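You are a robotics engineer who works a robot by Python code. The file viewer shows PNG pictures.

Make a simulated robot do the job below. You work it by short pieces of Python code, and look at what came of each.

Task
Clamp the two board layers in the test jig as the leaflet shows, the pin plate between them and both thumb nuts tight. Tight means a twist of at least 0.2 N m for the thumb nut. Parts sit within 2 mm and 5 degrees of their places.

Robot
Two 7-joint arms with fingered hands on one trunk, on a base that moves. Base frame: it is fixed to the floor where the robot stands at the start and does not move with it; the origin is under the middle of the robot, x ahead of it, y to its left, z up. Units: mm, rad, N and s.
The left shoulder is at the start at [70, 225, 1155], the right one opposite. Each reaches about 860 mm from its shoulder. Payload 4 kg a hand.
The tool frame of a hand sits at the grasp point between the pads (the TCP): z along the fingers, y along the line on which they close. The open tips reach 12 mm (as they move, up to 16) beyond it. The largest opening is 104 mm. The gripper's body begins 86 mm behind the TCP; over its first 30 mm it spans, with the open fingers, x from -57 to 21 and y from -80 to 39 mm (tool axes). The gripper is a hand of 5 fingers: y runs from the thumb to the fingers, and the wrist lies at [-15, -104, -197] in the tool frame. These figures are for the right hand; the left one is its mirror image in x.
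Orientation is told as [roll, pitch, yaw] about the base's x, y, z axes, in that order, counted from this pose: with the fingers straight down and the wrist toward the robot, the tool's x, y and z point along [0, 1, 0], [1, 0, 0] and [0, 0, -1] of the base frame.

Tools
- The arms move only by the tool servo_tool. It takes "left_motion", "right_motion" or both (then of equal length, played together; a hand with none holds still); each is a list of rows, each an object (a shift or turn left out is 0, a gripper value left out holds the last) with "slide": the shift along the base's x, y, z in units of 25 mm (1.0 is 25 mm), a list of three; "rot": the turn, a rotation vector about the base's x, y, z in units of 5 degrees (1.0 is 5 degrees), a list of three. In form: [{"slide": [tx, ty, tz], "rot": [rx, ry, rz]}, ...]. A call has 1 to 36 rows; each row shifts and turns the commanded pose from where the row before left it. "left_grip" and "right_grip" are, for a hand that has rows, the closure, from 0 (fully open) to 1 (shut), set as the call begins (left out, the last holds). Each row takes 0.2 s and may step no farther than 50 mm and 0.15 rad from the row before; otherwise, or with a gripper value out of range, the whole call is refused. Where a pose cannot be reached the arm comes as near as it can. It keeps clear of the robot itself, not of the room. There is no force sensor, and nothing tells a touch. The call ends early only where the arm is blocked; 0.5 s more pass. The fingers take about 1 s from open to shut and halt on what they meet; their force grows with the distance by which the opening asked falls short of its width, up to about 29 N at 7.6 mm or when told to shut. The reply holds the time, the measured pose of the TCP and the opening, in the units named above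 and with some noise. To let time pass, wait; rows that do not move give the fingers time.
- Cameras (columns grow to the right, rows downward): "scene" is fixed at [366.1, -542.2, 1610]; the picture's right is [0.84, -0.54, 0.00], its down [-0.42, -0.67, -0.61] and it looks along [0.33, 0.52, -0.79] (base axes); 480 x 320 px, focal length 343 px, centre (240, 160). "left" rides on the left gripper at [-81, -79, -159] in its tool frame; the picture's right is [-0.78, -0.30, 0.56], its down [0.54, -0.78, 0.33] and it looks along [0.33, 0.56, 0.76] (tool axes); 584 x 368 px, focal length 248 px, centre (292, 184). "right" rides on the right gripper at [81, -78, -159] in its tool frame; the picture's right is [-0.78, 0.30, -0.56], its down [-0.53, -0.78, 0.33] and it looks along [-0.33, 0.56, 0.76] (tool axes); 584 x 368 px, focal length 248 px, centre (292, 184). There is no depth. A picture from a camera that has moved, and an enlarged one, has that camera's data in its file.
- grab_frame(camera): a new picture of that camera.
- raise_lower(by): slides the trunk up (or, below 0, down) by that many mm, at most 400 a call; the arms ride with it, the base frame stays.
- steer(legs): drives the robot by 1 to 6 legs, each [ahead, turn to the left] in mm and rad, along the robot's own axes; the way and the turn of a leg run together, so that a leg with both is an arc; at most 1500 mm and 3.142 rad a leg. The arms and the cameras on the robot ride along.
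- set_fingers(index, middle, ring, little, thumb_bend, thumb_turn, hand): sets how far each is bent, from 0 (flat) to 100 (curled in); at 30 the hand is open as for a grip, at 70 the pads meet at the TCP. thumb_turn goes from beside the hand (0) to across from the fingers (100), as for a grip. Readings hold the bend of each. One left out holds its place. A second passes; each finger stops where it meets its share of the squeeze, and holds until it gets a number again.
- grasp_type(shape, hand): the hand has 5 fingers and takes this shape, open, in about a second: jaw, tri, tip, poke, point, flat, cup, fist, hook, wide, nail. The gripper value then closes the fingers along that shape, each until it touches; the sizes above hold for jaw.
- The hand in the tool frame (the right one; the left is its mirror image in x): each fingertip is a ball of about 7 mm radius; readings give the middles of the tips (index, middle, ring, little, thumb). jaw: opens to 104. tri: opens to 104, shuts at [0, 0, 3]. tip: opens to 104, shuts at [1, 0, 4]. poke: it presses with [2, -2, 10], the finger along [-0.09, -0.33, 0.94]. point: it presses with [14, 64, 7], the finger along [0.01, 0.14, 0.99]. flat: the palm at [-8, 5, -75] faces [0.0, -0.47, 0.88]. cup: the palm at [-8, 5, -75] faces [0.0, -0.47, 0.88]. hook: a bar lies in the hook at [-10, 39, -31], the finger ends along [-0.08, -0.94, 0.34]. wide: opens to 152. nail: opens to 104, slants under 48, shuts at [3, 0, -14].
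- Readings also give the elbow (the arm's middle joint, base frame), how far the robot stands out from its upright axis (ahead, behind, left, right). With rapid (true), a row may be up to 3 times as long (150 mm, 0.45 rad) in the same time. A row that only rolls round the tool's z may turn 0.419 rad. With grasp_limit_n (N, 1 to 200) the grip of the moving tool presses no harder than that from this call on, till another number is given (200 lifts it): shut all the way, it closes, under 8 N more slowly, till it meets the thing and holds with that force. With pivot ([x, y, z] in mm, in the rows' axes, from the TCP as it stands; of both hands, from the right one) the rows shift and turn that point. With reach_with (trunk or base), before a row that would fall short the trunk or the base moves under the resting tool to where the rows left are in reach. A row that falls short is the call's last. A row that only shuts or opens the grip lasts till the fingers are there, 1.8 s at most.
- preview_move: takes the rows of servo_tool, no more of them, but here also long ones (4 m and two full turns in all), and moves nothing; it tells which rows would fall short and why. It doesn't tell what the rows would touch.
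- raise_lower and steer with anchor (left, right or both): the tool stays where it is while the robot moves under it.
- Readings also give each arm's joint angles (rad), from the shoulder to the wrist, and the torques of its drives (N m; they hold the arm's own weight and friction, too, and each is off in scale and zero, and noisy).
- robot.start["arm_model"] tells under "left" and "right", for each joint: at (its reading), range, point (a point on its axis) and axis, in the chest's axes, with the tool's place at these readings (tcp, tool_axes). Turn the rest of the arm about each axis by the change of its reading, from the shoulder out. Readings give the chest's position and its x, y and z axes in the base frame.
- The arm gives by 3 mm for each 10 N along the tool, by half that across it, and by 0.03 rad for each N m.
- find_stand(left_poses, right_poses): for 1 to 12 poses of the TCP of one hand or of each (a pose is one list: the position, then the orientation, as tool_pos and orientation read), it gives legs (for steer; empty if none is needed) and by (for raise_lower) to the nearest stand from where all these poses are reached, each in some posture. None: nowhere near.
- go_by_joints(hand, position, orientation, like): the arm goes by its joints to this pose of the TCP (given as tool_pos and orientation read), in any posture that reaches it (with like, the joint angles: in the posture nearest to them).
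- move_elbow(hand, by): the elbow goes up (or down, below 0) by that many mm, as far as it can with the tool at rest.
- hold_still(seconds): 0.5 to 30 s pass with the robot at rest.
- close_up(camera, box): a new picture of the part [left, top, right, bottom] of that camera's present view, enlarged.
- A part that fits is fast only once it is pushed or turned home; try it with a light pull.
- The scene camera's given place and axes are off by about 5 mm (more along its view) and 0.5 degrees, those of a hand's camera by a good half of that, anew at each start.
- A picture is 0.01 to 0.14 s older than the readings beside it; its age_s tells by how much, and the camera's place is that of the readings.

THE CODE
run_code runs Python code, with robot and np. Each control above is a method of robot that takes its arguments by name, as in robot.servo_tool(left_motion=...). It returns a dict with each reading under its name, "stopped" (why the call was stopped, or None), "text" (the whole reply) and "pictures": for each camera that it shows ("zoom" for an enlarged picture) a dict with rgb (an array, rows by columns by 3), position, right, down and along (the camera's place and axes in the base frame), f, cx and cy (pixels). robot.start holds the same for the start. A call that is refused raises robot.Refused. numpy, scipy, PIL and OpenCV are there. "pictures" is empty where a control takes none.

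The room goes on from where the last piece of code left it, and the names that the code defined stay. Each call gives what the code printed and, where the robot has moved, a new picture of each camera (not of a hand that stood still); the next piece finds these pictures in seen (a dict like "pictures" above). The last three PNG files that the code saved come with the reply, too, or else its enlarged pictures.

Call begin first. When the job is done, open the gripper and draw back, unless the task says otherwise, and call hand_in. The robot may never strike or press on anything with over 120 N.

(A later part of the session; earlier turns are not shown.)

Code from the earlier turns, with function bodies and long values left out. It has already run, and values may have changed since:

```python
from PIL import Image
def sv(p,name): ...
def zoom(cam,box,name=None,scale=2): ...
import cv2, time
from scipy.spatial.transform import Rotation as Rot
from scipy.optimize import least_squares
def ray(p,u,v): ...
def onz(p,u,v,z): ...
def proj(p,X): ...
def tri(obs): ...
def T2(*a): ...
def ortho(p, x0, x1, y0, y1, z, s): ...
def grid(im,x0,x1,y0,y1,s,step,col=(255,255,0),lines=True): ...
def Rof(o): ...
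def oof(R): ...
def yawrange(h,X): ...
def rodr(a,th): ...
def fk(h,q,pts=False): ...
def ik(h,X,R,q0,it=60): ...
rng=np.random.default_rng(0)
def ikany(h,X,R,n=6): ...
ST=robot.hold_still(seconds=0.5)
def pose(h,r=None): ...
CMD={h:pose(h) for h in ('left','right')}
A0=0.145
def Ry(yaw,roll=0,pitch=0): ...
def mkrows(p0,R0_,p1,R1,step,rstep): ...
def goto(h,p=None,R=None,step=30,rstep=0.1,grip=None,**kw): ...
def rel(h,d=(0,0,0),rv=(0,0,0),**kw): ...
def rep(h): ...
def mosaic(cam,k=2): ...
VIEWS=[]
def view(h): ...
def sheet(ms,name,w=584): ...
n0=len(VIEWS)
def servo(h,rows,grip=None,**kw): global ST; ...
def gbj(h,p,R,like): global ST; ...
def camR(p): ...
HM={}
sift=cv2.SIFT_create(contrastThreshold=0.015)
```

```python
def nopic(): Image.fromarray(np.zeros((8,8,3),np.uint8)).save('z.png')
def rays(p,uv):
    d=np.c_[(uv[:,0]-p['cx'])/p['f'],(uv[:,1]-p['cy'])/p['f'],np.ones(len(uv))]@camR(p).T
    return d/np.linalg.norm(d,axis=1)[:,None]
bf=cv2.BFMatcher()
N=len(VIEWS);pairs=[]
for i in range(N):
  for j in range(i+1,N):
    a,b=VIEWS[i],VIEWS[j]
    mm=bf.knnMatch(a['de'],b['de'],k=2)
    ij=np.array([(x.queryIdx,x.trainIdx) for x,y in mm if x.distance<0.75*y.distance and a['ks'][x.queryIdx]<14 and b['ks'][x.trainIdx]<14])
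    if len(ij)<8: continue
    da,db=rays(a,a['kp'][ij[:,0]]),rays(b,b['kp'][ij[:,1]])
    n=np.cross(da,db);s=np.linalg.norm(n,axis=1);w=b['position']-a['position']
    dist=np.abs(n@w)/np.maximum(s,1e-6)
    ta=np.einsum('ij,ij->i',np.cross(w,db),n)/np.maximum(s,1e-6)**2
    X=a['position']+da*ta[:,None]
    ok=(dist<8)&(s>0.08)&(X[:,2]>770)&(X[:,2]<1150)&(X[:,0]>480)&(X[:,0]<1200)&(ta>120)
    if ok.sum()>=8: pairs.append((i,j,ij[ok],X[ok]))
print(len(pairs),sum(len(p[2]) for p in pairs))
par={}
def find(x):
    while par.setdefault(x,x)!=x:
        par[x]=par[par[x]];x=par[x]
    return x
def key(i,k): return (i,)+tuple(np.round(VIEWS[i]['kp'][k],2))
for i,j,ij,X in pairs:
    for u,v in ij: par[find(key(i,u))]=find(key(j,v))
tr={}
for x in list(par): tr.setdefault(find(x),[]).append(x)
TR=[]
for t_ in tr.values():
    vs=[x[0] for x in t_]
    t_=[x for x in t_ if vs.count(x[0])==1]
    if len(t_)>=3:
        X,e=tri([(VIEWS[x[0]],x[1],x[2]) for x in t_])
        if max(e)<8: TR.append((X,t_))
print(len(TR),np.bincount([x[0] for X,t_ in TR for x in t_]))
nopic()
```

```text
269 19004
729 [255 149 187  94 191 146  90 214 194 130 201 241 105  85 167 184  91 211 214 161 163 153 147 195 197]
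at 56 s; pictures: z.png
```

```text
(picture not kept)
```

```python
from scipy.sparse import lil_matrix
NOM={}
for h in ('left','right'):
    L=[]
    for m in VIEWS:
        if m['cam']==h:
            t_,R_=m['tool'];L.append(np.r_[R_.T@(m['position']-t_),Rot.from_matrix(R_.T@camR(m)).as_rotvec()])
    L=np.mean(L,0);NOM[h]=(L[:3],Rot.from_rotvec(L[3:]).as_matrix())
def runBA(TR,VS,robust=0.5,nf=40,x0cam=None):
    N=len(VS)
    oi=np.array([x[0] for X,t_ in TR for x in t_]);op=np.array([k for k,(X,t_) in enumerate(TR) for x in t_]);ouv=np.array([x[1:] for X,t_ in TR for x in t_])
    C0=np.array([m['position'] for m in VS]);Rc0=np.array([camR(m) for m in VS])
    hi=np.array([0 if m['cam']=='left' else 1 for m in VS])
    # second measurement: tool reading * nominal mount
    C1=np.array([m['tool'][0]+m['tool'][1]@NOM[m['cam']][0] for m in VS]);Rc1=np.array([m['tool'][1]@NOM[m['cam']][1] for m in VS])
    X0=np.array([X for X,t_ in TR])
    def unpack(x):
        c=x[:6*N].reshape(N,6);e=x[6*N:6*N+14].reshape(2,7);X=x[6*N+14:].reshape(-1,3)
        return C0+c[:,:3],Rot.from_rotvec(c[:,3:]/300).as_matrix()@Rc0,e,X0+X
    def res(x):
        C,R,e,X=unpack(x)
        d=np.einsum('nji,nj->ni',R[oi],X[op]-C[oi])
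        f=(495.6+e[hi,6])[oi]
        r=np.c_[584+f*d[:,0]/d[:,2]-ouv[:,0],368+f*d[:,1]/d[:,2]-ouv[:,1]]
        n=np.linalg.norm(r,axis=1)+1e-9
        r=r*(np.sqrt(np.log1p((n/robust)**2))*robust/n)[:,None]/0.3
        # nominal camera implied by the true one
        Rn=R@Rot.from_rotvec(-e[hi,3:6]/300).as_matrix();Cn=C-np.einsum('nij,nj->ni',Rn,e[hi,:3])
        pr=[(Cn-C0)/0.9,Rot.from_matrix(Rn@Rc0.transpose(0,2,1)).as_rotvec()/0.0015,(Cn-C1)/0.9,Rot.from_matrix(Rn@Rc1.transpose(0,2,1)).as_rotvec()/0.0015]
        return np.r_[r.ravel(),np.hstack(pr).ravel(),(e/np.array([4,4,4,2,2,2,2])).ravel()]
    n=6*N+14+3*len(TR);M=len(oi)
    S=lil_matrix((2*M+12*N+14,n),dtype=int)
    for k in range(M):
        S[2*k:2*k+2,6*oi[k]:6*oi[k]+6]=1;S[2*k:2*k+2,6*N+7*hi[oi[k]]+6]=1;S[2*k:2*k+2,6*N+14+3*op[k]:6*N+17+3*op[k]]=1
    for i in range(N):
        S[2*M+12*i:2*M+12*i+12,6*i:6*i+6]=1;S[2*M+12*i:2*M+12*i+12,6*N+7*hi[i]:6*N+7*hi[i]+6]=1
    for k in range(14): S[2*M+12*N+k,6*N+k]=1
    from scipy.optimize._numdiff import approx_derivative,group_columns
    from scipy.sparse.linalg import spsolve
    import scipy.sparse as sp
    S=S.tocsr();G=group_columns(S)
    x=np.zeros(n);lam=1e-3
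    if x0cam is not None: x[:len(x0cam)]=x0cam
    r=res(x)
    for it in range(nf):
        J=approx_derivative(res,x,method='2-point',abs_step=1e-5,sparsity=(S,G),f0=r)
        H=(J.T@J).tocsc();g=J.T@r
        for _ in range(8):
            dx=spsolve(H+lam*sp.eye(n,format='csc'),-g);r2=res(x+dx)
            if r2@r2<r@r: break
            lam*=10
        else: break
        imp=r@r-r2@r2;x=x+dx;r=r2;lam=max(lam/5,1e-6)
        if imp<0.05:break
    C,R,e,X=unpack(x)
    d=np.einsum('nji,nj->ni',R[oi],X[op]-C[oi]);f=(495.6+e[hi,6])[oi]
    err=np.hypot(584+f*d[:,0]/d[:,2]-ouv[:,0],368+f*d[:,1]/d[:,2]-ouv[:,1])
    print('it',it,'median err',np.median(err),'inl',(err<1).mean())
    prs=r[2*M:2*M+12*N].reshape(N,12)*np.array([.9]*3+[1.5]*3+[.9]*3+[1.5]*3)
    return dict(C=C,R=R,e=e,X=X,err=err,op=op,oi=oi,prs=prs,x=x)
t=time.time()
B=runBA(TR,VIEWS,robust=3,nf=10);print(B['e'])
TR=[(B['X'][k],TR[k][1]) for k in range(len(TR))]
B=runBA(TR,VIEWS,robust=0.6,nf=25,x0cam=B['x'][:6*N+14]);print(B['e']);print(B['prs']);print(B['prs'].std(0),time.time()-t)
nopic()
```

```text
it 9 median err 0.3106921929908397 inl 0.8797118847539016
[[ 3.38 -1.1   0.77 -0.02 -0.68  0.27 -0.24]
 [ 0.77 -2.2   2.61  0.89  0.53 -0.32  0.39]]
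it 24 median err 0.24578410670180376 inl 0.8840336134453781
[[ 3.3  -0.96  0.62  0.21 -0.61  0.35 -0.07]
 [ 0.7  -2.28  2.53  0.82  0.63 -0.29  0.32]]
[[-0.28 -0.68 -1.42  0.02 -0.07 -1.46  0.03 -0.3  -0.61  1.04  0.24 -0.97]
 [-0.38 -0.49  1.27 -0.86 -0.96 -0.27 -0.75  0.44  0.1  -0.24  0.65  1.31]
 [-0.43  0.48 -0.34 -2.13 -0.12  0.7   0.26  0.34 -0.78  0.59  0.68  1.68]
 [-0.95  0.11 -0.23 -0.32 -0.28 -2.19  0.1   0.79  0.06 -0.21 -0.06  2.46]
 [-1.03  0.47  0.1   0.21  0.83  1.06 -0.38 -1.1   0.04 -0.54  1.37 -1.05]
 [-1.15  0.02  0.5   0.61 -0.19  0.59  1.67  0.32  0.97  2.3   0.49  0.71]
 [-0.31 -0.87  0.32  0.03 -0.66 -0.04  0.08 -0.37  0.53  0.68  1.2  -0.35]
 [ 0.59  0.08  0.74 -0.21 -1.28 -0.89 -0.63 -0.17  0.3  -1.75 -1.43  0.31]
 [-0.17  0.5   0.89 -0.14  0.22  1.12 -0.04 -1.    0.45  1.31 -0.31 -1.79]
 [-0.73  0.78 -0.28  0.25  1.59  0.1   0.48 -0.12  0.07  0.19  0.41  0.24]
 [ 1.58  0.02 -0.33  0.07 -1.53 -0.35 -0.7   0.38 -0.    0.2  -0.81 -1.36]
 [ 0.68 -0.22  0.57  0.35  0.51  0.88 -0.15 -0.29 -1.16 -0.9  -1.26  0.2 ]
 [ 0.16 -0.13  0.08  0.88  0.63  0.31  0.06 -0.14  0.19 -0.33  0.52  0.14]
 [-0.31  0.81 -0.73  0.2  -1.2  -0.29  1.    0.79  0.38 -0.22  1.1  -0.84]
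 [-0.37  0.13 -0.4  -0.69  0.24 -0.52 -0.24  0.39 -0.55  1.09 -0.55  1.03]
 [-0.28 -0.52  0.03 -0.49  0.12  0.33 -0.34 -1.5   0.5   0.12  0.36 -0.69]
 [ 0.8   0.97 -0.07 -0.69  0.2  -0.3   0.61  0.58  0.41 -0.12 -0.51  0.49]
 [ 0.31 -0.41 -0.03  0.1   0.92 -0.03  0.92 -0.93 -0.53  0.18 -0.95  1.08]
 [ 0.13 -0.41 -1.38  0.45  0.9  -0.27  0.23  0.66 -0.7   1.5   1.41  1.12]
 [-0.48  0.02  0.36 -0.77 -1.45  0.44 -0.21 -0.74  0.41  0.33 -0.88 -0.42]
 [-0.44  0.64 -0.12  0.37  0.73  1.3  -0.34 -0.64 -1.17  0.13 -0.31 -0.89]
 [-0.14 -0.58  0.43 -0.83 -0.23  0.03  0.25  0.55  0.08  0.82  0.27 -1.73]
 [ 0.48 -0.9  -0.84 -0.56  0.4  -1.38  0.07  0.77  0.6   0.3  -0.29 -0.48]
 [ 0.22  0.76  0.6  -0.42 -0.51  0.47 -0.22  0.08 -0.06 -1.82 -0.3  -0.44]
 [ 0.19  0.72  0.33  0.66 -0.37  0.07  0.62  0.02  0.53 -0.94  1.27  0.42]]
[0.61 0.55 0.64 0.63 0.79 0.82 0.55 0.64 0.56 0.93 0.82 1.06] 14.143014669418335
at 56 s; pictures: z.png
```

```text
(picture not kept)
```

```python
def setpose(m,C,R):
    m['position']=np.array(C);m['right'],m['down'],m['along']=R.T.copy()
for i,m in enumerate(VIEWS):
    m['raw']=(m['position'].copy(),camR(m));setpose(m,B['C'][i],B['R'][i]);m['f']=495.6+B['e'][0 if m['cam']=='left' else 1,6]
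MNT={h:(B['e'][k,:3],Rot.from_rotvec(B['e'][k,3:6]/300).as_matrix(),1+B['e'][k,6]/495.6) for k,h in enumerate(('left','right'))}
CT={h:(NOM[h][0]+NOM[h][1]@MNT[h][0],NOM[h][1]@MNT[h][1]) for h in MNT}  # true camera in tool frame
X=B['X'];good=np.array([B['err'][B['op']==k].max()<0.8 for k in range(len(X))])
Xg=X[good];print(good.sum())
def fitplane(Q,th=0.7):
    best=None
    for _ in range(500):
        a,b,c=Q[rng.choice(len(Q),3,replace=False)];n=np.cross(b-a,c-a);n/=np.linalg.norm(n)+1e-9
        inl=np.abs((Q-a)@n)<th
        if best is None or inl.sum()>best.sum():best=inl
    c=Q[best].mean(0);n=np.linalg.svd(Q[best]-c)[2][2];n*=np.sign(n[2])
    return c,n,best,((Q[best]-c)@n).std()
cL,nL,inl,sd=fitplane(Xg[Xg[:,0]>850]);print(cL,nL,inl.sum(),sd)
Q=Xg[(Xg[:,2]<805)];print(Q[np.argsort(Q[:,2])])
nopic()
```

```text
409
[937.3  -40.14 934.89] [-0.86 -0.11  0.5 ] 283 0.2963073896681816
[[ 623.3   282.3   800.24]
 [ 827.4    68.74  800.27]
 [ 788.85 -155.42  800.38]
 [ 971.14 -303.14  800.41]
 [ 803.56   11.44  800.45]
 [ 767.57 -111.23  800.46]
 [ 788.63 -155.35  800.47]
 [ 828.76  107.03  800.47]
 [ 826.35 -102.03  800.48]
 [ 770.78 -105.53  800.5 ]
 [ 604.53 -140.89  800.5 ]
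 [ 828.43 -109.54  800.51]
 [ 757.35   29.58  800.55]
 [ 589.98 -247.32  800.57]
 [ 810.24    0.17  800.59]
 [ 762.2  -482.39  800.61]
 [ 980.15 -331.37  800.64]
 [ 640.94  -19.93  800.65]
 [ 747.69   21.94  800.65]
 [ 718.79 -157.65  800.66]
 [ 830.4  -105.86  800.71]
 [ 584.86 -246.19  800.83]
 [ 863.17 -453.56  800.98]
 [ 800.52 -139.15  801.21]
 [ 678.28 -292.64  802.12]
 [ 679.11 -300.18  803.17]
 [ 692.54  122.47  803.95]
 [ 686.9    73.81  804.03]
 [ 674.17  122.78  804.36]
 [ 669.55  125.87  804.75]
 [ 816.14   58.88  804.79]
 [ 653.91 -268.87  804.84]]
at 56 s; pictures: z.png
```

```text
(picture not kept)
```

```python
ZT=800.5
class Plane:
    def __init__(s,o,a,b,W,H,sc):
        s.o,s.a,s.b,s.sc=np.array(o,float),np.array(a,float),np.array(b,float),sc;s.W,s.H=int(W*sc),int(H*sc)
        s.G=s.pt(*np.meshgrid(np.arange(s.W),np.arange(s.H)));s.n=np.cross(s.a,s.b)
    def pt(s,c,r): return s.o+np.asarray(c)[...,None]/s.sc*s.a+np.asarray(r)[...,None]/s.sc*s.b
    def warp(s,m,mask=None):
        d=s.G-m['position'];z=d@m['along'];z=np.where(z>30,z,1e-3)
        u=(m['cx']+m['f']*(d@m['right'])/z-0.5).astype(np.float32);v=(m['cy']+m['f']*(d@m['down'])/z-0.5).astype(np.float32)
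        u=np.clip(u,-100,5000);v=np.clip(v,-100,5000)
        im=cv2.remap(np.asarray(m['rgb']),u,v,cv2.INTER_LINEAR)
        mk=np.full(m['rgb'].shape[:2],255,np.uint8) if mask is None else mask
        mk=cv2.remap(mk,u,v,cv2.INTER_NEAREST)>0
        w=np.abs(d@s.n)/np.maximum(z,30)**3
        return im,mk,w
ua=np.array([np.cos(A0),np.sin(A0),0]);va=np.array([-np.sin(A0),np.cos(A0),0])
PT=Plane([980,340,ZT],[0,-1,0],[-1,0,0],900,480,1.5)
aL=np.cross([0,0,1],nL);aL/=np.linalg.norm(aL);aL*=-np.sign(aL[1]);bL=np.cross(aL,nL);bL*=-np.sign(bL[2])
PL=Plane(cL-aL*230-bL*170,aL,bL,460,330,2.0)
def hp(im,mk,sg=6,s0=0.8):
    g=np.log(cv2.cvtColor(im,cv2.COLOR_RGB2GRAY).astype(np.float32)+20);k=mk.astype(np.float32)
    lo=cv2.GaussianBlur(g*k,(0,0),sg)/(cv2.GaussianBlur(k,(0,0),sg)+1e-6)
    g2=cv2.GaussianBlur(g*k,(0,0),s0)/(cv2.GaussianBlur(k,(0,0),s0)+1e-6)
    return (g2-lo)*k
def tablemask(im):
    f=cv2.GaussianBlur(im,(0,0),1.5).astype(np.float32)+1;r,g,b=f[...,0],f[...,1],f[...,2]
    k=(g/r>1.0)&(g/r<1.17)&(g/b>1.03)&(g/b<1.3)&(g>85)
    k=cv2.morphologyEx(k.astype(np.uint8),cv2.MORPH_CLOSE,np.ones((3,3),np.uint8))
    return cv2.erode(k,np.ones((9,9),np.uint8))>0
def prep(pl,m,mask=None):
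    im,mk,w=pl.warp(m,HM[m['cam']] if mask is None else mask)
    if pl is PT: mk=mk&tablemask(im);return hp(im,mk,6,1.0),mk,w
    return hp(im,mk,5,0.8),mk,w
def buildref(pl,VS):
    S=0;Wt=0
    for m in VS:
        g,mk,w=prep(pl,m);w=(w*1e5)**2*mk;S=S+g*w;Wt=Wt+w
    pl.ref=(S/(Wt+1e-9)).astype(np.float32);pl.ok=Wt>0.01
t=time.time()
buildref(PT,VIEWS);buildref(PL,VIEWS);print(time.time()-t)
Image.fromarray(np.clip(128+PT.ref*1500,0,255).astype(np.uint8)).save('a.png')
Image.fromarray(np.clip(128+PL.ref*200,0,255).astype(np.uint8)).save('b.png')
```

```text
7.1169891357421875
at 56 s; pictures: a.png, b.png
```

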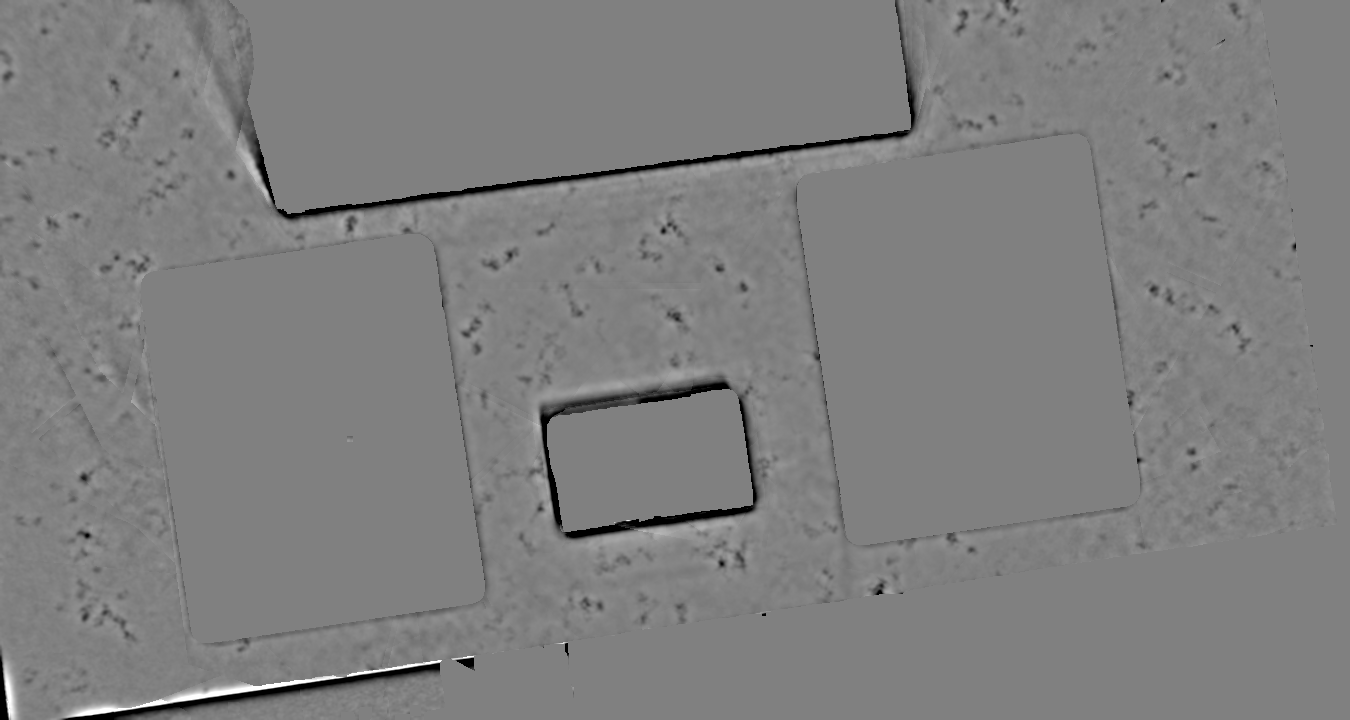

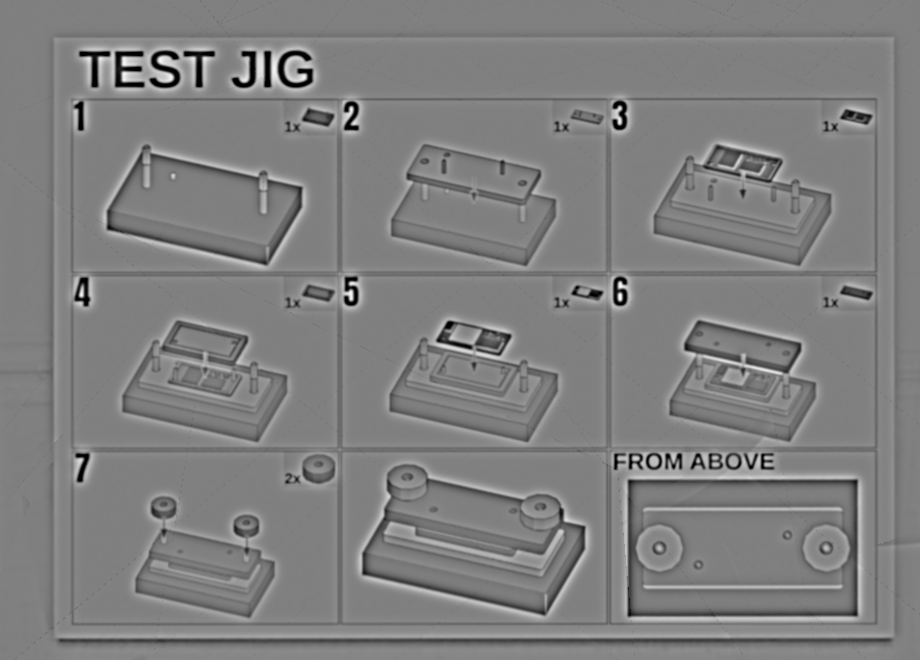

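```python
def pickpatches():
    ok=PT.ok.copy()
    G=PT.G; uu=(G-[672,-92,0])@ua
    ok&=(uu>-115)&~((uu>170)&(G[...,1]>-280)&(G[...,1]<250))&(G[...,1]<300)&(G[...,1]>-500)
    ok=cv2.erode(ok.astype(np.uint8),np.ones((37,37),np.uint8))
    PT.half=13;PT.pts=cv2.goodFeaturesToTrack(PT.ref,170,0.01,12,mask=ok,blockSize=9).reshape(-1,2).astype(int)
    ok=np.zeros_like(PL.ok,np.uint8);ok[55:628,75:878]=1
    PL.half=16;PL.pts=cv2.goodFeaturesToTrack(PL.ref,160,0.01,22,mask=ok,blockSize=9).reshape(-1,2).astype(int)
pickpatches();print(len(PT.pts),len(PL.pts))
def corr(pl,m,S,mask=None):
    g,mk,w=prep(pl,m,mask);out=[];h=pl.half
    for c,r in pl.pts:
        if r-h-S<0 or c-h-S<0 or r+h+S+1>pl.H or c+h+S+1>pl.W: continue
        if mk[r-h-2:r+h+3,c-h-2:c+h+3].mean()<0.9: continue
        cc=cv2.matchTemplate(g[r-h-S:r+h+S+1,c-h-S:c+h+S+1],pl.ref[r-h:r+h+1,c-h:c+h+1],cv2.TM_CCOEFF_NORMED)
        i,j=np.unravel_index(cc.argmax(),cc.shape)
        if cc[i,j]<0.7 or i in(0,2*S) or j in(0,2*S): continue
        gy=(cc[i+1,j]-cc[i-1,j])/2;gx=(cc[i,j+1]-cc[i,j-1])/2
        Hh=np.array([[cc[i,j+1]+cc[i,j-1]-2*cc[i,j],(cc[i+1,j+1]+cc[i-1,j-1]-cc[i+1,j-1]-cc[i-1,j+1])/4],[0,cc[i+1,j]+cc[i-1,j]-2*cc[i,j]]]);Hh[1,0]=Hh[0,1]
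        if np.linalg.det(Hh)<=1e-7: continue
        dx,dy=-np.linalg.solve(Hh,[gx,gy])
        if abs(dx)>1 or abs(dy)>1: continue
        out.append(np.r_[pl.pt(c,r),proj(m,pl.pt(c+j-S+dx,r+i-S+dy)),0.35 if pl is PT else 0.2])
    return out
def prior(m):
    h=m['cam'];C,R=m['raw'];e,Re,fs=MNT[h]
    C0=C+R@e;R0_=R@Re
    if 'tool' in m:
        C1=m['tool'][0]+m['tool'][1]@CT[h][0];R1=m['tool'][1]@CT[h][1]
        C0=(C0+C1)/2;R0_=Rot.from_rotvec(Rot.from_matrix(R1@R0_.T).as_rotvec()/2).as_matrix()@R0_
    return C0,R0_
def locate(m,mask=None,verbose=False):
    if 'raw' not in m: m['raw']=(np.array(m['position']),camR(m));m['f']=m['f']*MNT[m['cam']][2]
    C0,R0_=prior(m);setpose(m,C0,R0_);x=np.zeros(6)
    for S in (5,2):
        a=corr(PT,m,S,mask);b=corr(PL,m,S+1,mask);D=np.array(a+b).reshape(-1,6)
        def res(x,raw=False):
            R=Rot.from_rotvec(x[3:]/1000).as_matrix()@R0_;d=(D[:,:3]-C0-x[:3])@R
            r=np.c_[m['cx']+m['f']*d[:,0]/d[:,2],m['cy']+m['f']*d[:,1]/d[:,2]]-D[:,3:5]
            if raw:return r
            return np.r_[(r/D[:,5:6]).ravel(),x[:3]/0.6,x[3:]/0.9]
        s=least_squares(res,x,loss='cauchy',f_scale=1.5);x=s.x
        setpose(m,C0+x[:3],Rot.from_rotvec(x[3:]/1000).as_matrix()@R0_)
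    e=np.linalg.norm(res(x,True),axis=1);m['D']=D
    Rc=camR(m);Rt=Rc@CT[m['cam']][1].T;m['T']=(m['position']-Rt@CT[m['cam']][0],Rt)
    m['loc']=(len(a),len(b),round(float(np.median(e)),2) if len(e) else None)
    if verbose: print('loc',m['cam'],m['loc'],'corr',x)
    return m
t=time.time()
for m in VIEWS:
    C=m['position'].copy();R=camR(m);locate(m)
    print(m['cam'],m['loc'],m['position']-C,Rot.from_matrix(camR(m)@R.T).as_rotvec()*1000)
print(time.time()-t);nopic()
```

```text
170 152
left (66, 103, 0.09) [-0.06 -0.24 -0.07] [ 0.41 -0.25  0.39]
right (73, 70, 0.07) [ 0.03  0.05 -0.02] [ 0.06  0.23 -0.19]
left (68, 66, 0.1) [-0.   -0.19 -0.1 ] [ 0.36 -0.17  0.3 ]
left (23, 29, 0.07) [0.06 0.14 0.02] [-0.42  0.13 -0.18]
left (44, 63, 0.08) [-0.1   0.09 -0.23] [-0.12 -0.66 -0.13]
left (73, 84, 0.13) [0.28 0.22 0.22] [-0.52  0.97 -0.48]
left (80, 26, 0.14) [-0.1   0.09 -0.13] [-0.26 -0.36 -0.09]
left (63, 79, 0.09) [ 0.    0.11 -0.09] [-0.04 -0.18 -0.29]
left (48, 77, 0.08) [-0.03  0.07  0.06] [ 0.    0.16 -0.29]
left (40, 45, 0.08) [-0.04  0.   -0.1 ] [-0.14 -0.44  0.11]
left (42, 74, 0.08) [0.1  0.05 0.13] [-0.24  0.51 -0.01]
left (80, 115, 0.1) [-0.02  0.16 -0.05] [-0.24 -0.06 -0.25]
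right (57, 38, 0.1) [-0.2  -0.12 -0.18] [ 0.34 -0.51  0.11]
right (30, 27, 0.09) [ 0.03 -0.07  0.02] [-0.04  0.04  0.45]
right (60, 62, 0.08) [ 0.03 -0.05  0.08] [-0.11  0.22  0.15]
right (61, 89, 0.09) [ 0.19 -0.14  0.19] [0.08 0.71 0.12]
right (62, 37, 0.1) [ 0.07 -0.07  0.13] [-0.04  0.24  0.17]
right (58, 75, 0.08) [ 0.17 -0.07  0.03] [0.12 0.19 0.17]
right (51, 75, 0.06) [-0.05  0.08 -0.1 ] [-0.09 -0.24 -0.17]
right (55, 61, 0.07) [ 0.04 -0.04  0.02] [0.19 0.11 0.1 ]
right (46, 67, 0.07) [ 0.06 -0.2  -0.11] [ 0.4  -0.04  0.35]
right (97, 68, 0.13) [ 0.22 -0.3   0.07] [0.39 0.75 0.35]
right (45, 49, 0.1) [-0.02 -0.08 -0.02] [ 0.1  -0.05  0.3 ]
right (62, 71, 0.08) [-0.18 -0.15 -0.12] [ 0.42 -0.53  0.35]
right (63, 75, 0.07) [ 0.09 -0.09 -0.13] [ 0.33 -0.13  0.17]
16.446268796920776
at 56 s; pictures: z.png
```

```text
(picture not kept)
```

```python
buildref(PT,VIEWS);buildref(PL,VIEWS)
for m in VIEWS: locate(m)
def orth(m,c,hx,hy,z,s): return ortho(m,c[0]-hx,c[0]+hx,c[1]-hy,c[1]+hy,z,s)
def gorth(m,c,hx,hy,z,s,step=10): return grid(orth(m,c,hx,hy,z,s),c[0]-hx,c[0]+hx,c[1]-hy,c[1]+hy,s,step,lines=False)
def tile(ims,n,name):
    ims=list(ims)
    while len(ims)%n: ims.append(ims[0]*0)
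    Image.fromarray(np.vstack([np.hstack(ims[i:i+n]) for i in range(0,len(ims),n)])).save(name)
tile([gorth(VIEWS[i],(715,135),90,80,812,4) for i in (3,4,5,9)],2,'a.png')
tile([gorth(VIEWS[i],(750,-315),110,80,812,3.5) for i in (13,14,15,19)],2,'b.png')
```

```text
at 56 s; pictures: a.png, b.png
```

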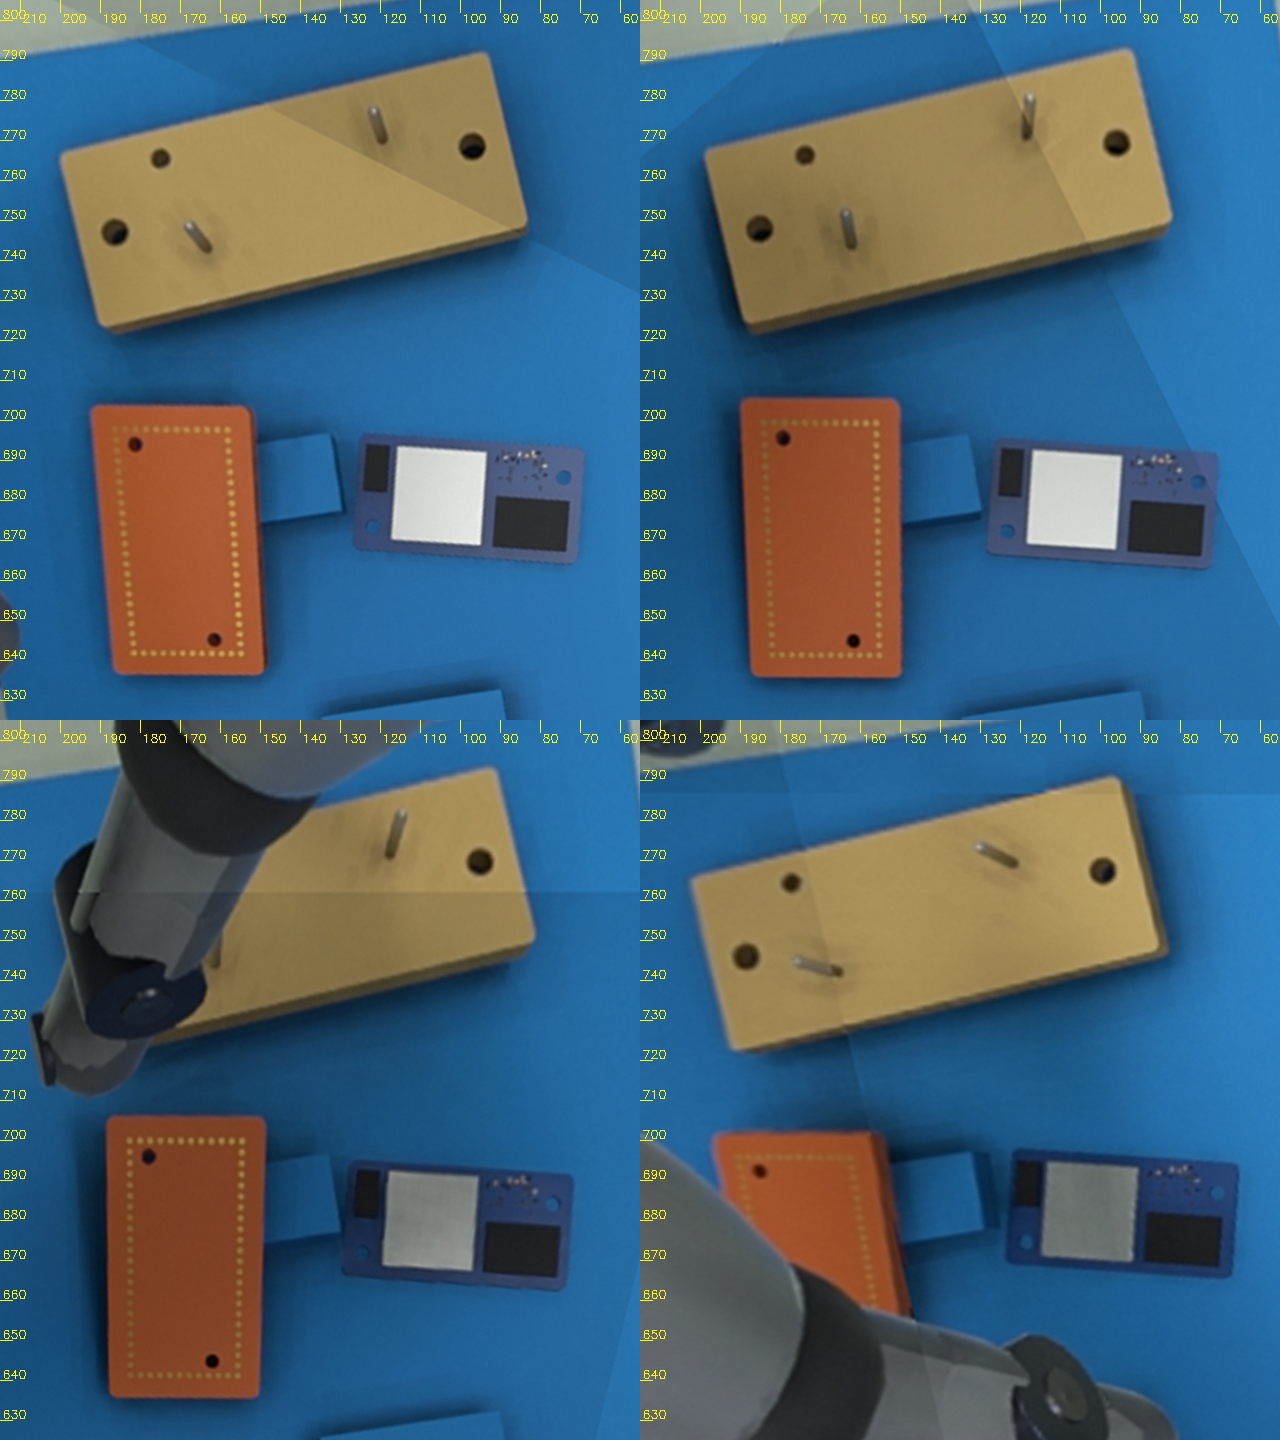

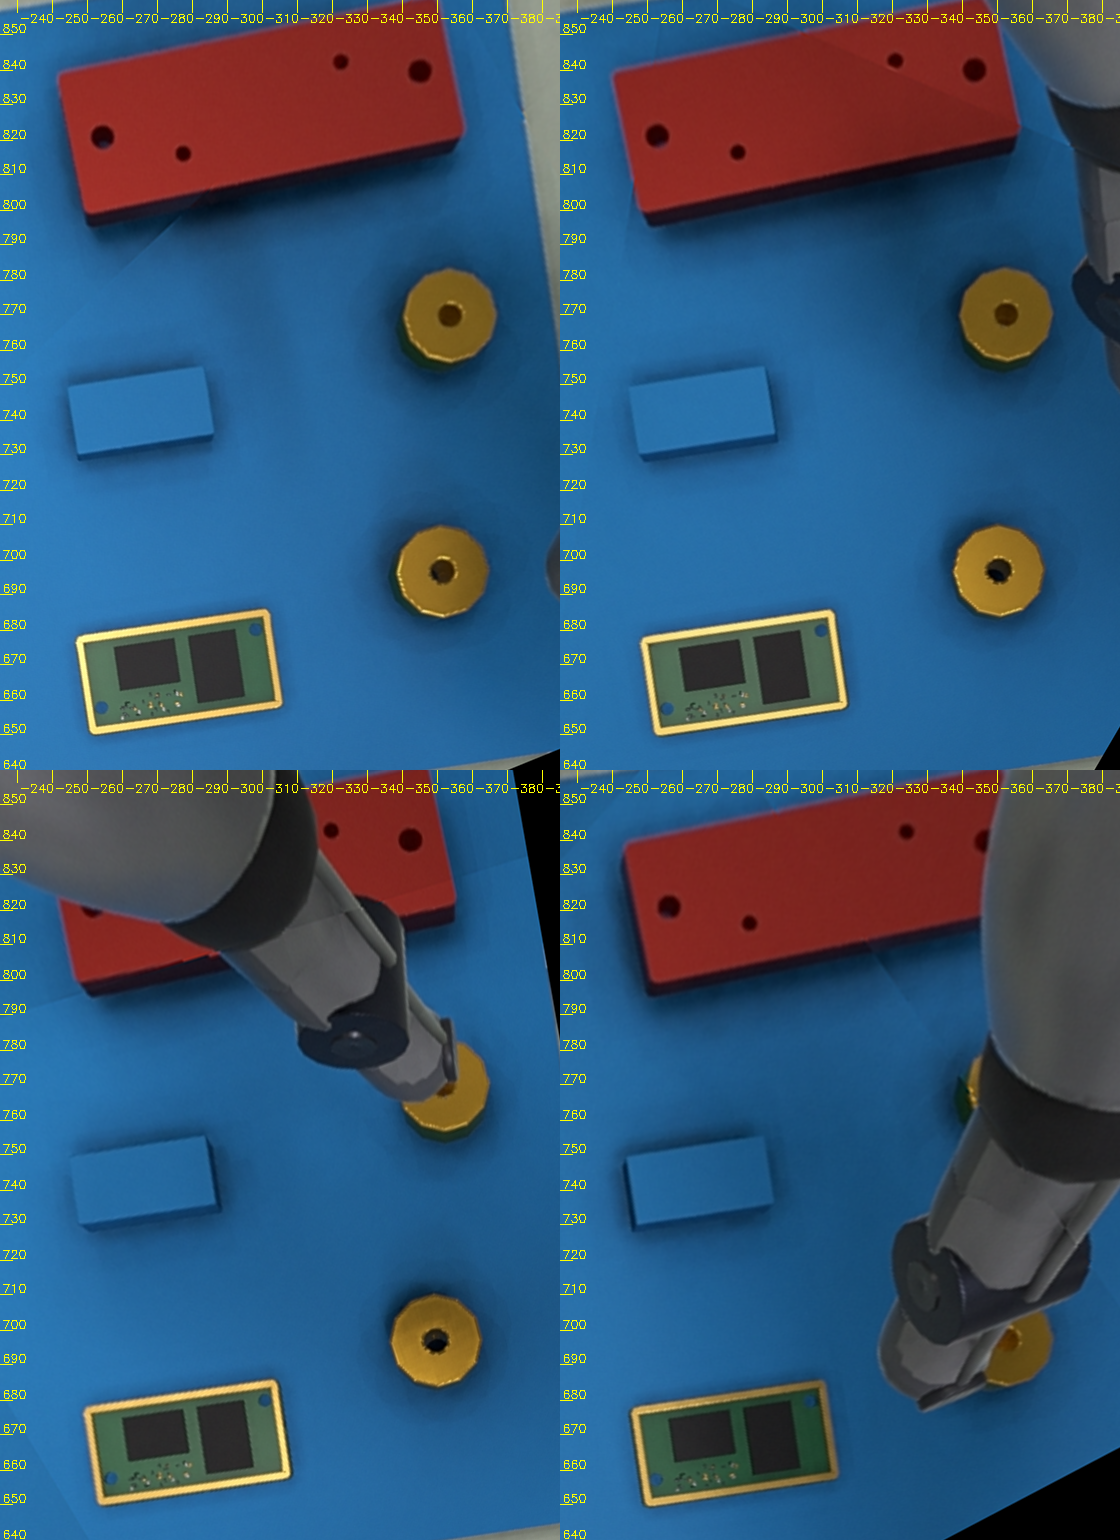

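```python
from scipy.ndimage import map_coordinates
def basis(n):
    n=np.array(n,float)/np.linalg.norm(n);a=np.cross([0,1,0],n);a/=np.linalg.norm(a);return a,np.cross(n,a),n
def samp(m,X):
    uv=proj(m,X)-0.5
    sh=uv.shape[:-1];uv=uv.reshape(-1,sh[-1],2).astype(np.float32)
    im=m['rgb'] if m['rgb'].dtype==np.float32 else m['rgb'].astype(np.float32)
    return cv2.remap(im,uv[...,0],uv[...,1],cv2.INTER_CUBIC,borderMode=cv2.BORDER_REPLICATE).reshape(sh+(3,))
def circ(m,X,r,n=(0,0,1),search=3,ch=None,sign=1,fixr=False):
    # edge where the chosen channel rises outward (sign=1)
    a,b,n=basis(n);X=np.array(X,float);s=10.;R=search+r+1.5
    g=np.arange(-R,R+1e-6,1/s);I=samp(m,X+g[None,:,None]*a+g[:,None,None]*b)
    ch=np.array([1,1,1])/3 if ch is None else np.array(ch,float)
    I=cv2.GaussianBlur((I@ch).astype(np.float32)*sign,(0,0),1.2)
    gy,gx=np.gradient(I)
    k=np.arange(-int((r+0.6)*s),int((r+0.6)*s)+1)/s;KX,KY=np.meshgrid(k,k);KR=np.hypot(KX,KY)+1e-6;W=np.exp(-((KR-r)/0.3)**2)
    mag=np.hypot(gx,gy)+1e-6;cap=np.minimum(1,np.percentile(mag,90)/mag)
    sc=cv2.filter2D(gx*cap,-1,W*KX/KR)+cv2.filter2D(gy*cap,-1,W*KY/KR)
    sc[np.hypot(*np.meshgrid(g,g))>search]=-1e9
    i,j=np.unravel_index(sc.argmax(),sc.shape);c=np.array([g[j],g[i]]);rr=r
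    th=np.linspace(0,2*np.pi,60,endpoint=False);d=np.c_[np.cos(th),np.sin(th)]
    for it in range(2):
        ts=np.arange(-0.6,0.61,0.03)+rr
        Pp=c+ts[None,:,None]*d[:,None,:]
        V=map_coordinates(I,[(Pp[...,1]+R)*s,(Pp[...,0]+R)*s],order=3)
        G=np.gradient(V,axis=1);G0=np.maximum(G-0.6*G.max(1,keepdims=True),0);w=G.max(1)
        tt=(G0*ts).sum(1)/(G0.sum(1)+1e-9);ok=w>0.3*np.median(w)
        if ok.sum()<10: return None
        E=(c+tt[:,None]*d)[ok]
        f=least_squares(lambda x:np.r_[np.linalg.norm(E-x[:2],axis=1)-x[2],(x[2]-r)*(100 if fixr else 0)],np.r_[c,rr],loss='cauchy',f_scale=0.06)
        c=f.x[:2];rr=f.x[2]
    Xc=X+c[0]*a+c[1]*b
    return dict(X=Xc,uv=proj(m,Xc),r=rr,res=float(np.median(np.abs(f.fun))),w=float(np.median(w)))
def visible(m,X,mar=12):
    u,v=proj(m,X);H,W=m['rgb'].shape[:2]
    if not(mar<u<W-mar and mar<v<H-mar) or (np.array(X)-m['position'])@m['along']<50: return False
    if W==1168: return HM[m['cam']][int(v)-mar//2:int(v)+mar//2,int(u)-mar//2:int(u)+mar//2].min()>0
    return True
def tricirc(VS,X,r,maxd=400,n=(0,0,1),s0=4,**kw):
    X=np.array(X,float)
    for S in (s0,1.2,0.8):
        obs=[];rs=[]
        for m in VS:
            if visible(m,X) and np.linalg.norm(m['position']-X)<maxd:
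                c=circ(m,X,r,n=n,search=S,**kw)
                if c and c['res']<0.09 and abs(c['r']-r)<0.35: obs.append((m,*c['uv']));rs.append(c['r'])
        if len(obs)<2: print('few');return X
        while True:
            X,e=tri(obs)
            if max(e)<0.3 or len(obs)<=3:break
            k=int(np.argmax(e));obs.pop(k);rs.pop(k)
    print(X,'r %.2f'%np.median(rs),'n',len(obs),'e',e)
    return X
F={}
for k,X0,r,ch in [('tanL',[747,186,817],3.3,(1,0,0)),('tanR',[768.5,97,817],3.3,(1,0,0)),('tanK',[765.5,174.5,817],2.3,(1,0,0)),('redL',[820,-264.5,820],3.3,(1,0,0)),('redR',[838,-353,820],3.3,(1,0,0)),('redl',[815,-287,820],2.2,(1,0,0)),('redr',[840,-331,820],2.2,(1,0,0)),
    ('orF',[692,180,821],1.8,(1,0,0)),('orN',[645,161.5,812],1.8,(1,0,0)),('nut1',[695,-361,814],3,(1,0,0)),('nut2',[769,-363.5,814],3,(1,0,0))]:
    print(k,end=' ');F[k]=tricirc(VIEWS,X0,r,ch=ch)
for k,X0,r,ch in [('blL',[675,124,803.5],1.8,(1,-1,0)),('blR',[687,74.5,803.5],1.8,(1,-1,0)),('grL',[657,-262,803.5],1.8,(0,0,-1)),('grR',[679.5,-307.5,803.5],1.8,(0,0,-1))]:
    print(k,end=' ');F[k]=tricirc(VIEWS,X0,r,ch=ch)
for a,b in (('tanL','tanR'),('redL','redR'),('redl','redr'),('orF','orN'),('blL','blR'),('grL','grR')): print(a,np.linalg.norm(F[a]-F[b]))
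```

```text
tanL [744.71 184.09 817.4 ] r 3.21 n 5 e [0.04, 0.01, 0.08, 0.05, 0.04]
tanR [765.73  96.54 817.36] r 3.19 n 7 e [0.06, 0.03, 0.04, 0.06, 0.06, 0.03, 0.03]
tanK [762.77 172.95 817.37] r 2.30 n 4 e [0.03, 0.05, 0.05, 0.07]
redL [ 816.11 -264.56  819.54] r 3.16 n 6 e [0.01, 0.04, 0.05, 0.01, 0.01, 0.02]
redR [ 834.44 -352.74  819.53] r 3.16 n 4 e [0.04, 0.04, 0.03, 0.05]
redl [ 811.62 -286.98  819.49] r 2.01 n 10 e [0.02, 0.04, 0.06, 0.01, 0.08, 0.02, 0.02, 0.04, 0.04, 0.01]
redr [ 837.01 -330.72  819.56] r 1.99 n 3 e [0.03, 0.03, 0.01]
orF [691.93 177.67 821.1 ] r 1.67 n 4 e [0.07, 0.09, 0.03, 0.04]
orN [645.07 161.85 810.39] r 1.61 n 4 e [0.05, 0.08, 0.04, 0.08]
nut1 few
nut2 [ 767.49 -361.78  817.45] r 3.22 n 5 e [0.12, 0.07, 0.06, 0.06, 0.06]
blL [674.33 122.95 803.88] r 1.65 n 7 e [0.13, 0.08, 0.03, 0.04, 0.18, 0.06, 0.12]
blR [686.97  73.98 803.91] r 1.57 n 11 e [0.1, 0.01, 0.05, 0.06, 0.12, 0.09, 0.16, 0.1, 0.03, 0.03, 0.04]
grL [ 658.05 -264.11  803.52] r 1.65 n 9 e [0.19, 0.18, 0.13, 0.19, 0.16, 0.04, 0.23, 0.04, 0.06]
grR [ 680.96 -309.17  803.81] r 1.56 n 6 e [0.04, 0.09, 0.14, 0.18, 0.14, 0.04]
tanL 90.03499029187903
redL 90.06415578489371
redl 50.56580587582711
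orF 50.60196903482515
blL 50.57072820737523
grL 50.55073260819895
at 56 s; pictures: none, as the robot has not moved
```

```python
for k,X0 in (('pL',[665.8,-46.9,855]),('pR',[679,-137,855])):
    print(k,end=' ');F[k]=tricirc(VIEWS,X0,2.1,ch=(1,1,1),sign=-1,maxd=360)
tile([gorth(VIEWS[i],F[k],10,10,F[k][2],15,2) for k in ('pL','pR') for i in (6,7,8,16,17,23)],6,'a.png')
tile([gorth(VIEWS[i],(672,-92),55,80,818,4,10) for i in (7,8,17,23)],2,'b.png')
def vorth(m,c,a,ha,z0,z1,s):
    # vertical plane through c along a
    t=(np.arange(int(2*ha*s))+0.5)/s-ha;z=z1-(np.arange(int((z1-z0)*s))+0.5)/s
    X=np.array([c[0],c[1],0])+t[None,:,None]*np.array(a)+z[:,None,None]*np.array([0,0,1.])
    im=np.clip(samp(m,X),0,255).astype(np.uint8).copy()
    for zz in np.arange(np.ceil(z0/5)*5,z1,5):
        r=int((z1-zz)*s);cv2.line(im,(0,r),(14,r),(255,255,0),1);cv2.putText(im,'%g'%zz,(16,r+4),0,0.4,(255,255,0),1)
    return im
```

```text
pL [663.84 -49.39 856.63] r 2.05 n 12 e [0.01, 0.05, 0.02, 0.07, 0.11, 0.06, 0.04, 0.05, 0.05, 0.27, 0.06, 0.19]
pR [ 677.18 -138.38  856.5 ] r 2.05 n 15 e [0.05, 0.07, 0.14, 0.11, 0.04, 0.06, 0.06, 0.19, 0.12, 0.06, 0.04, 0.03, 0.07, 0.15, 0.03]
at 56 s; pictures: a.png, b.png
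```

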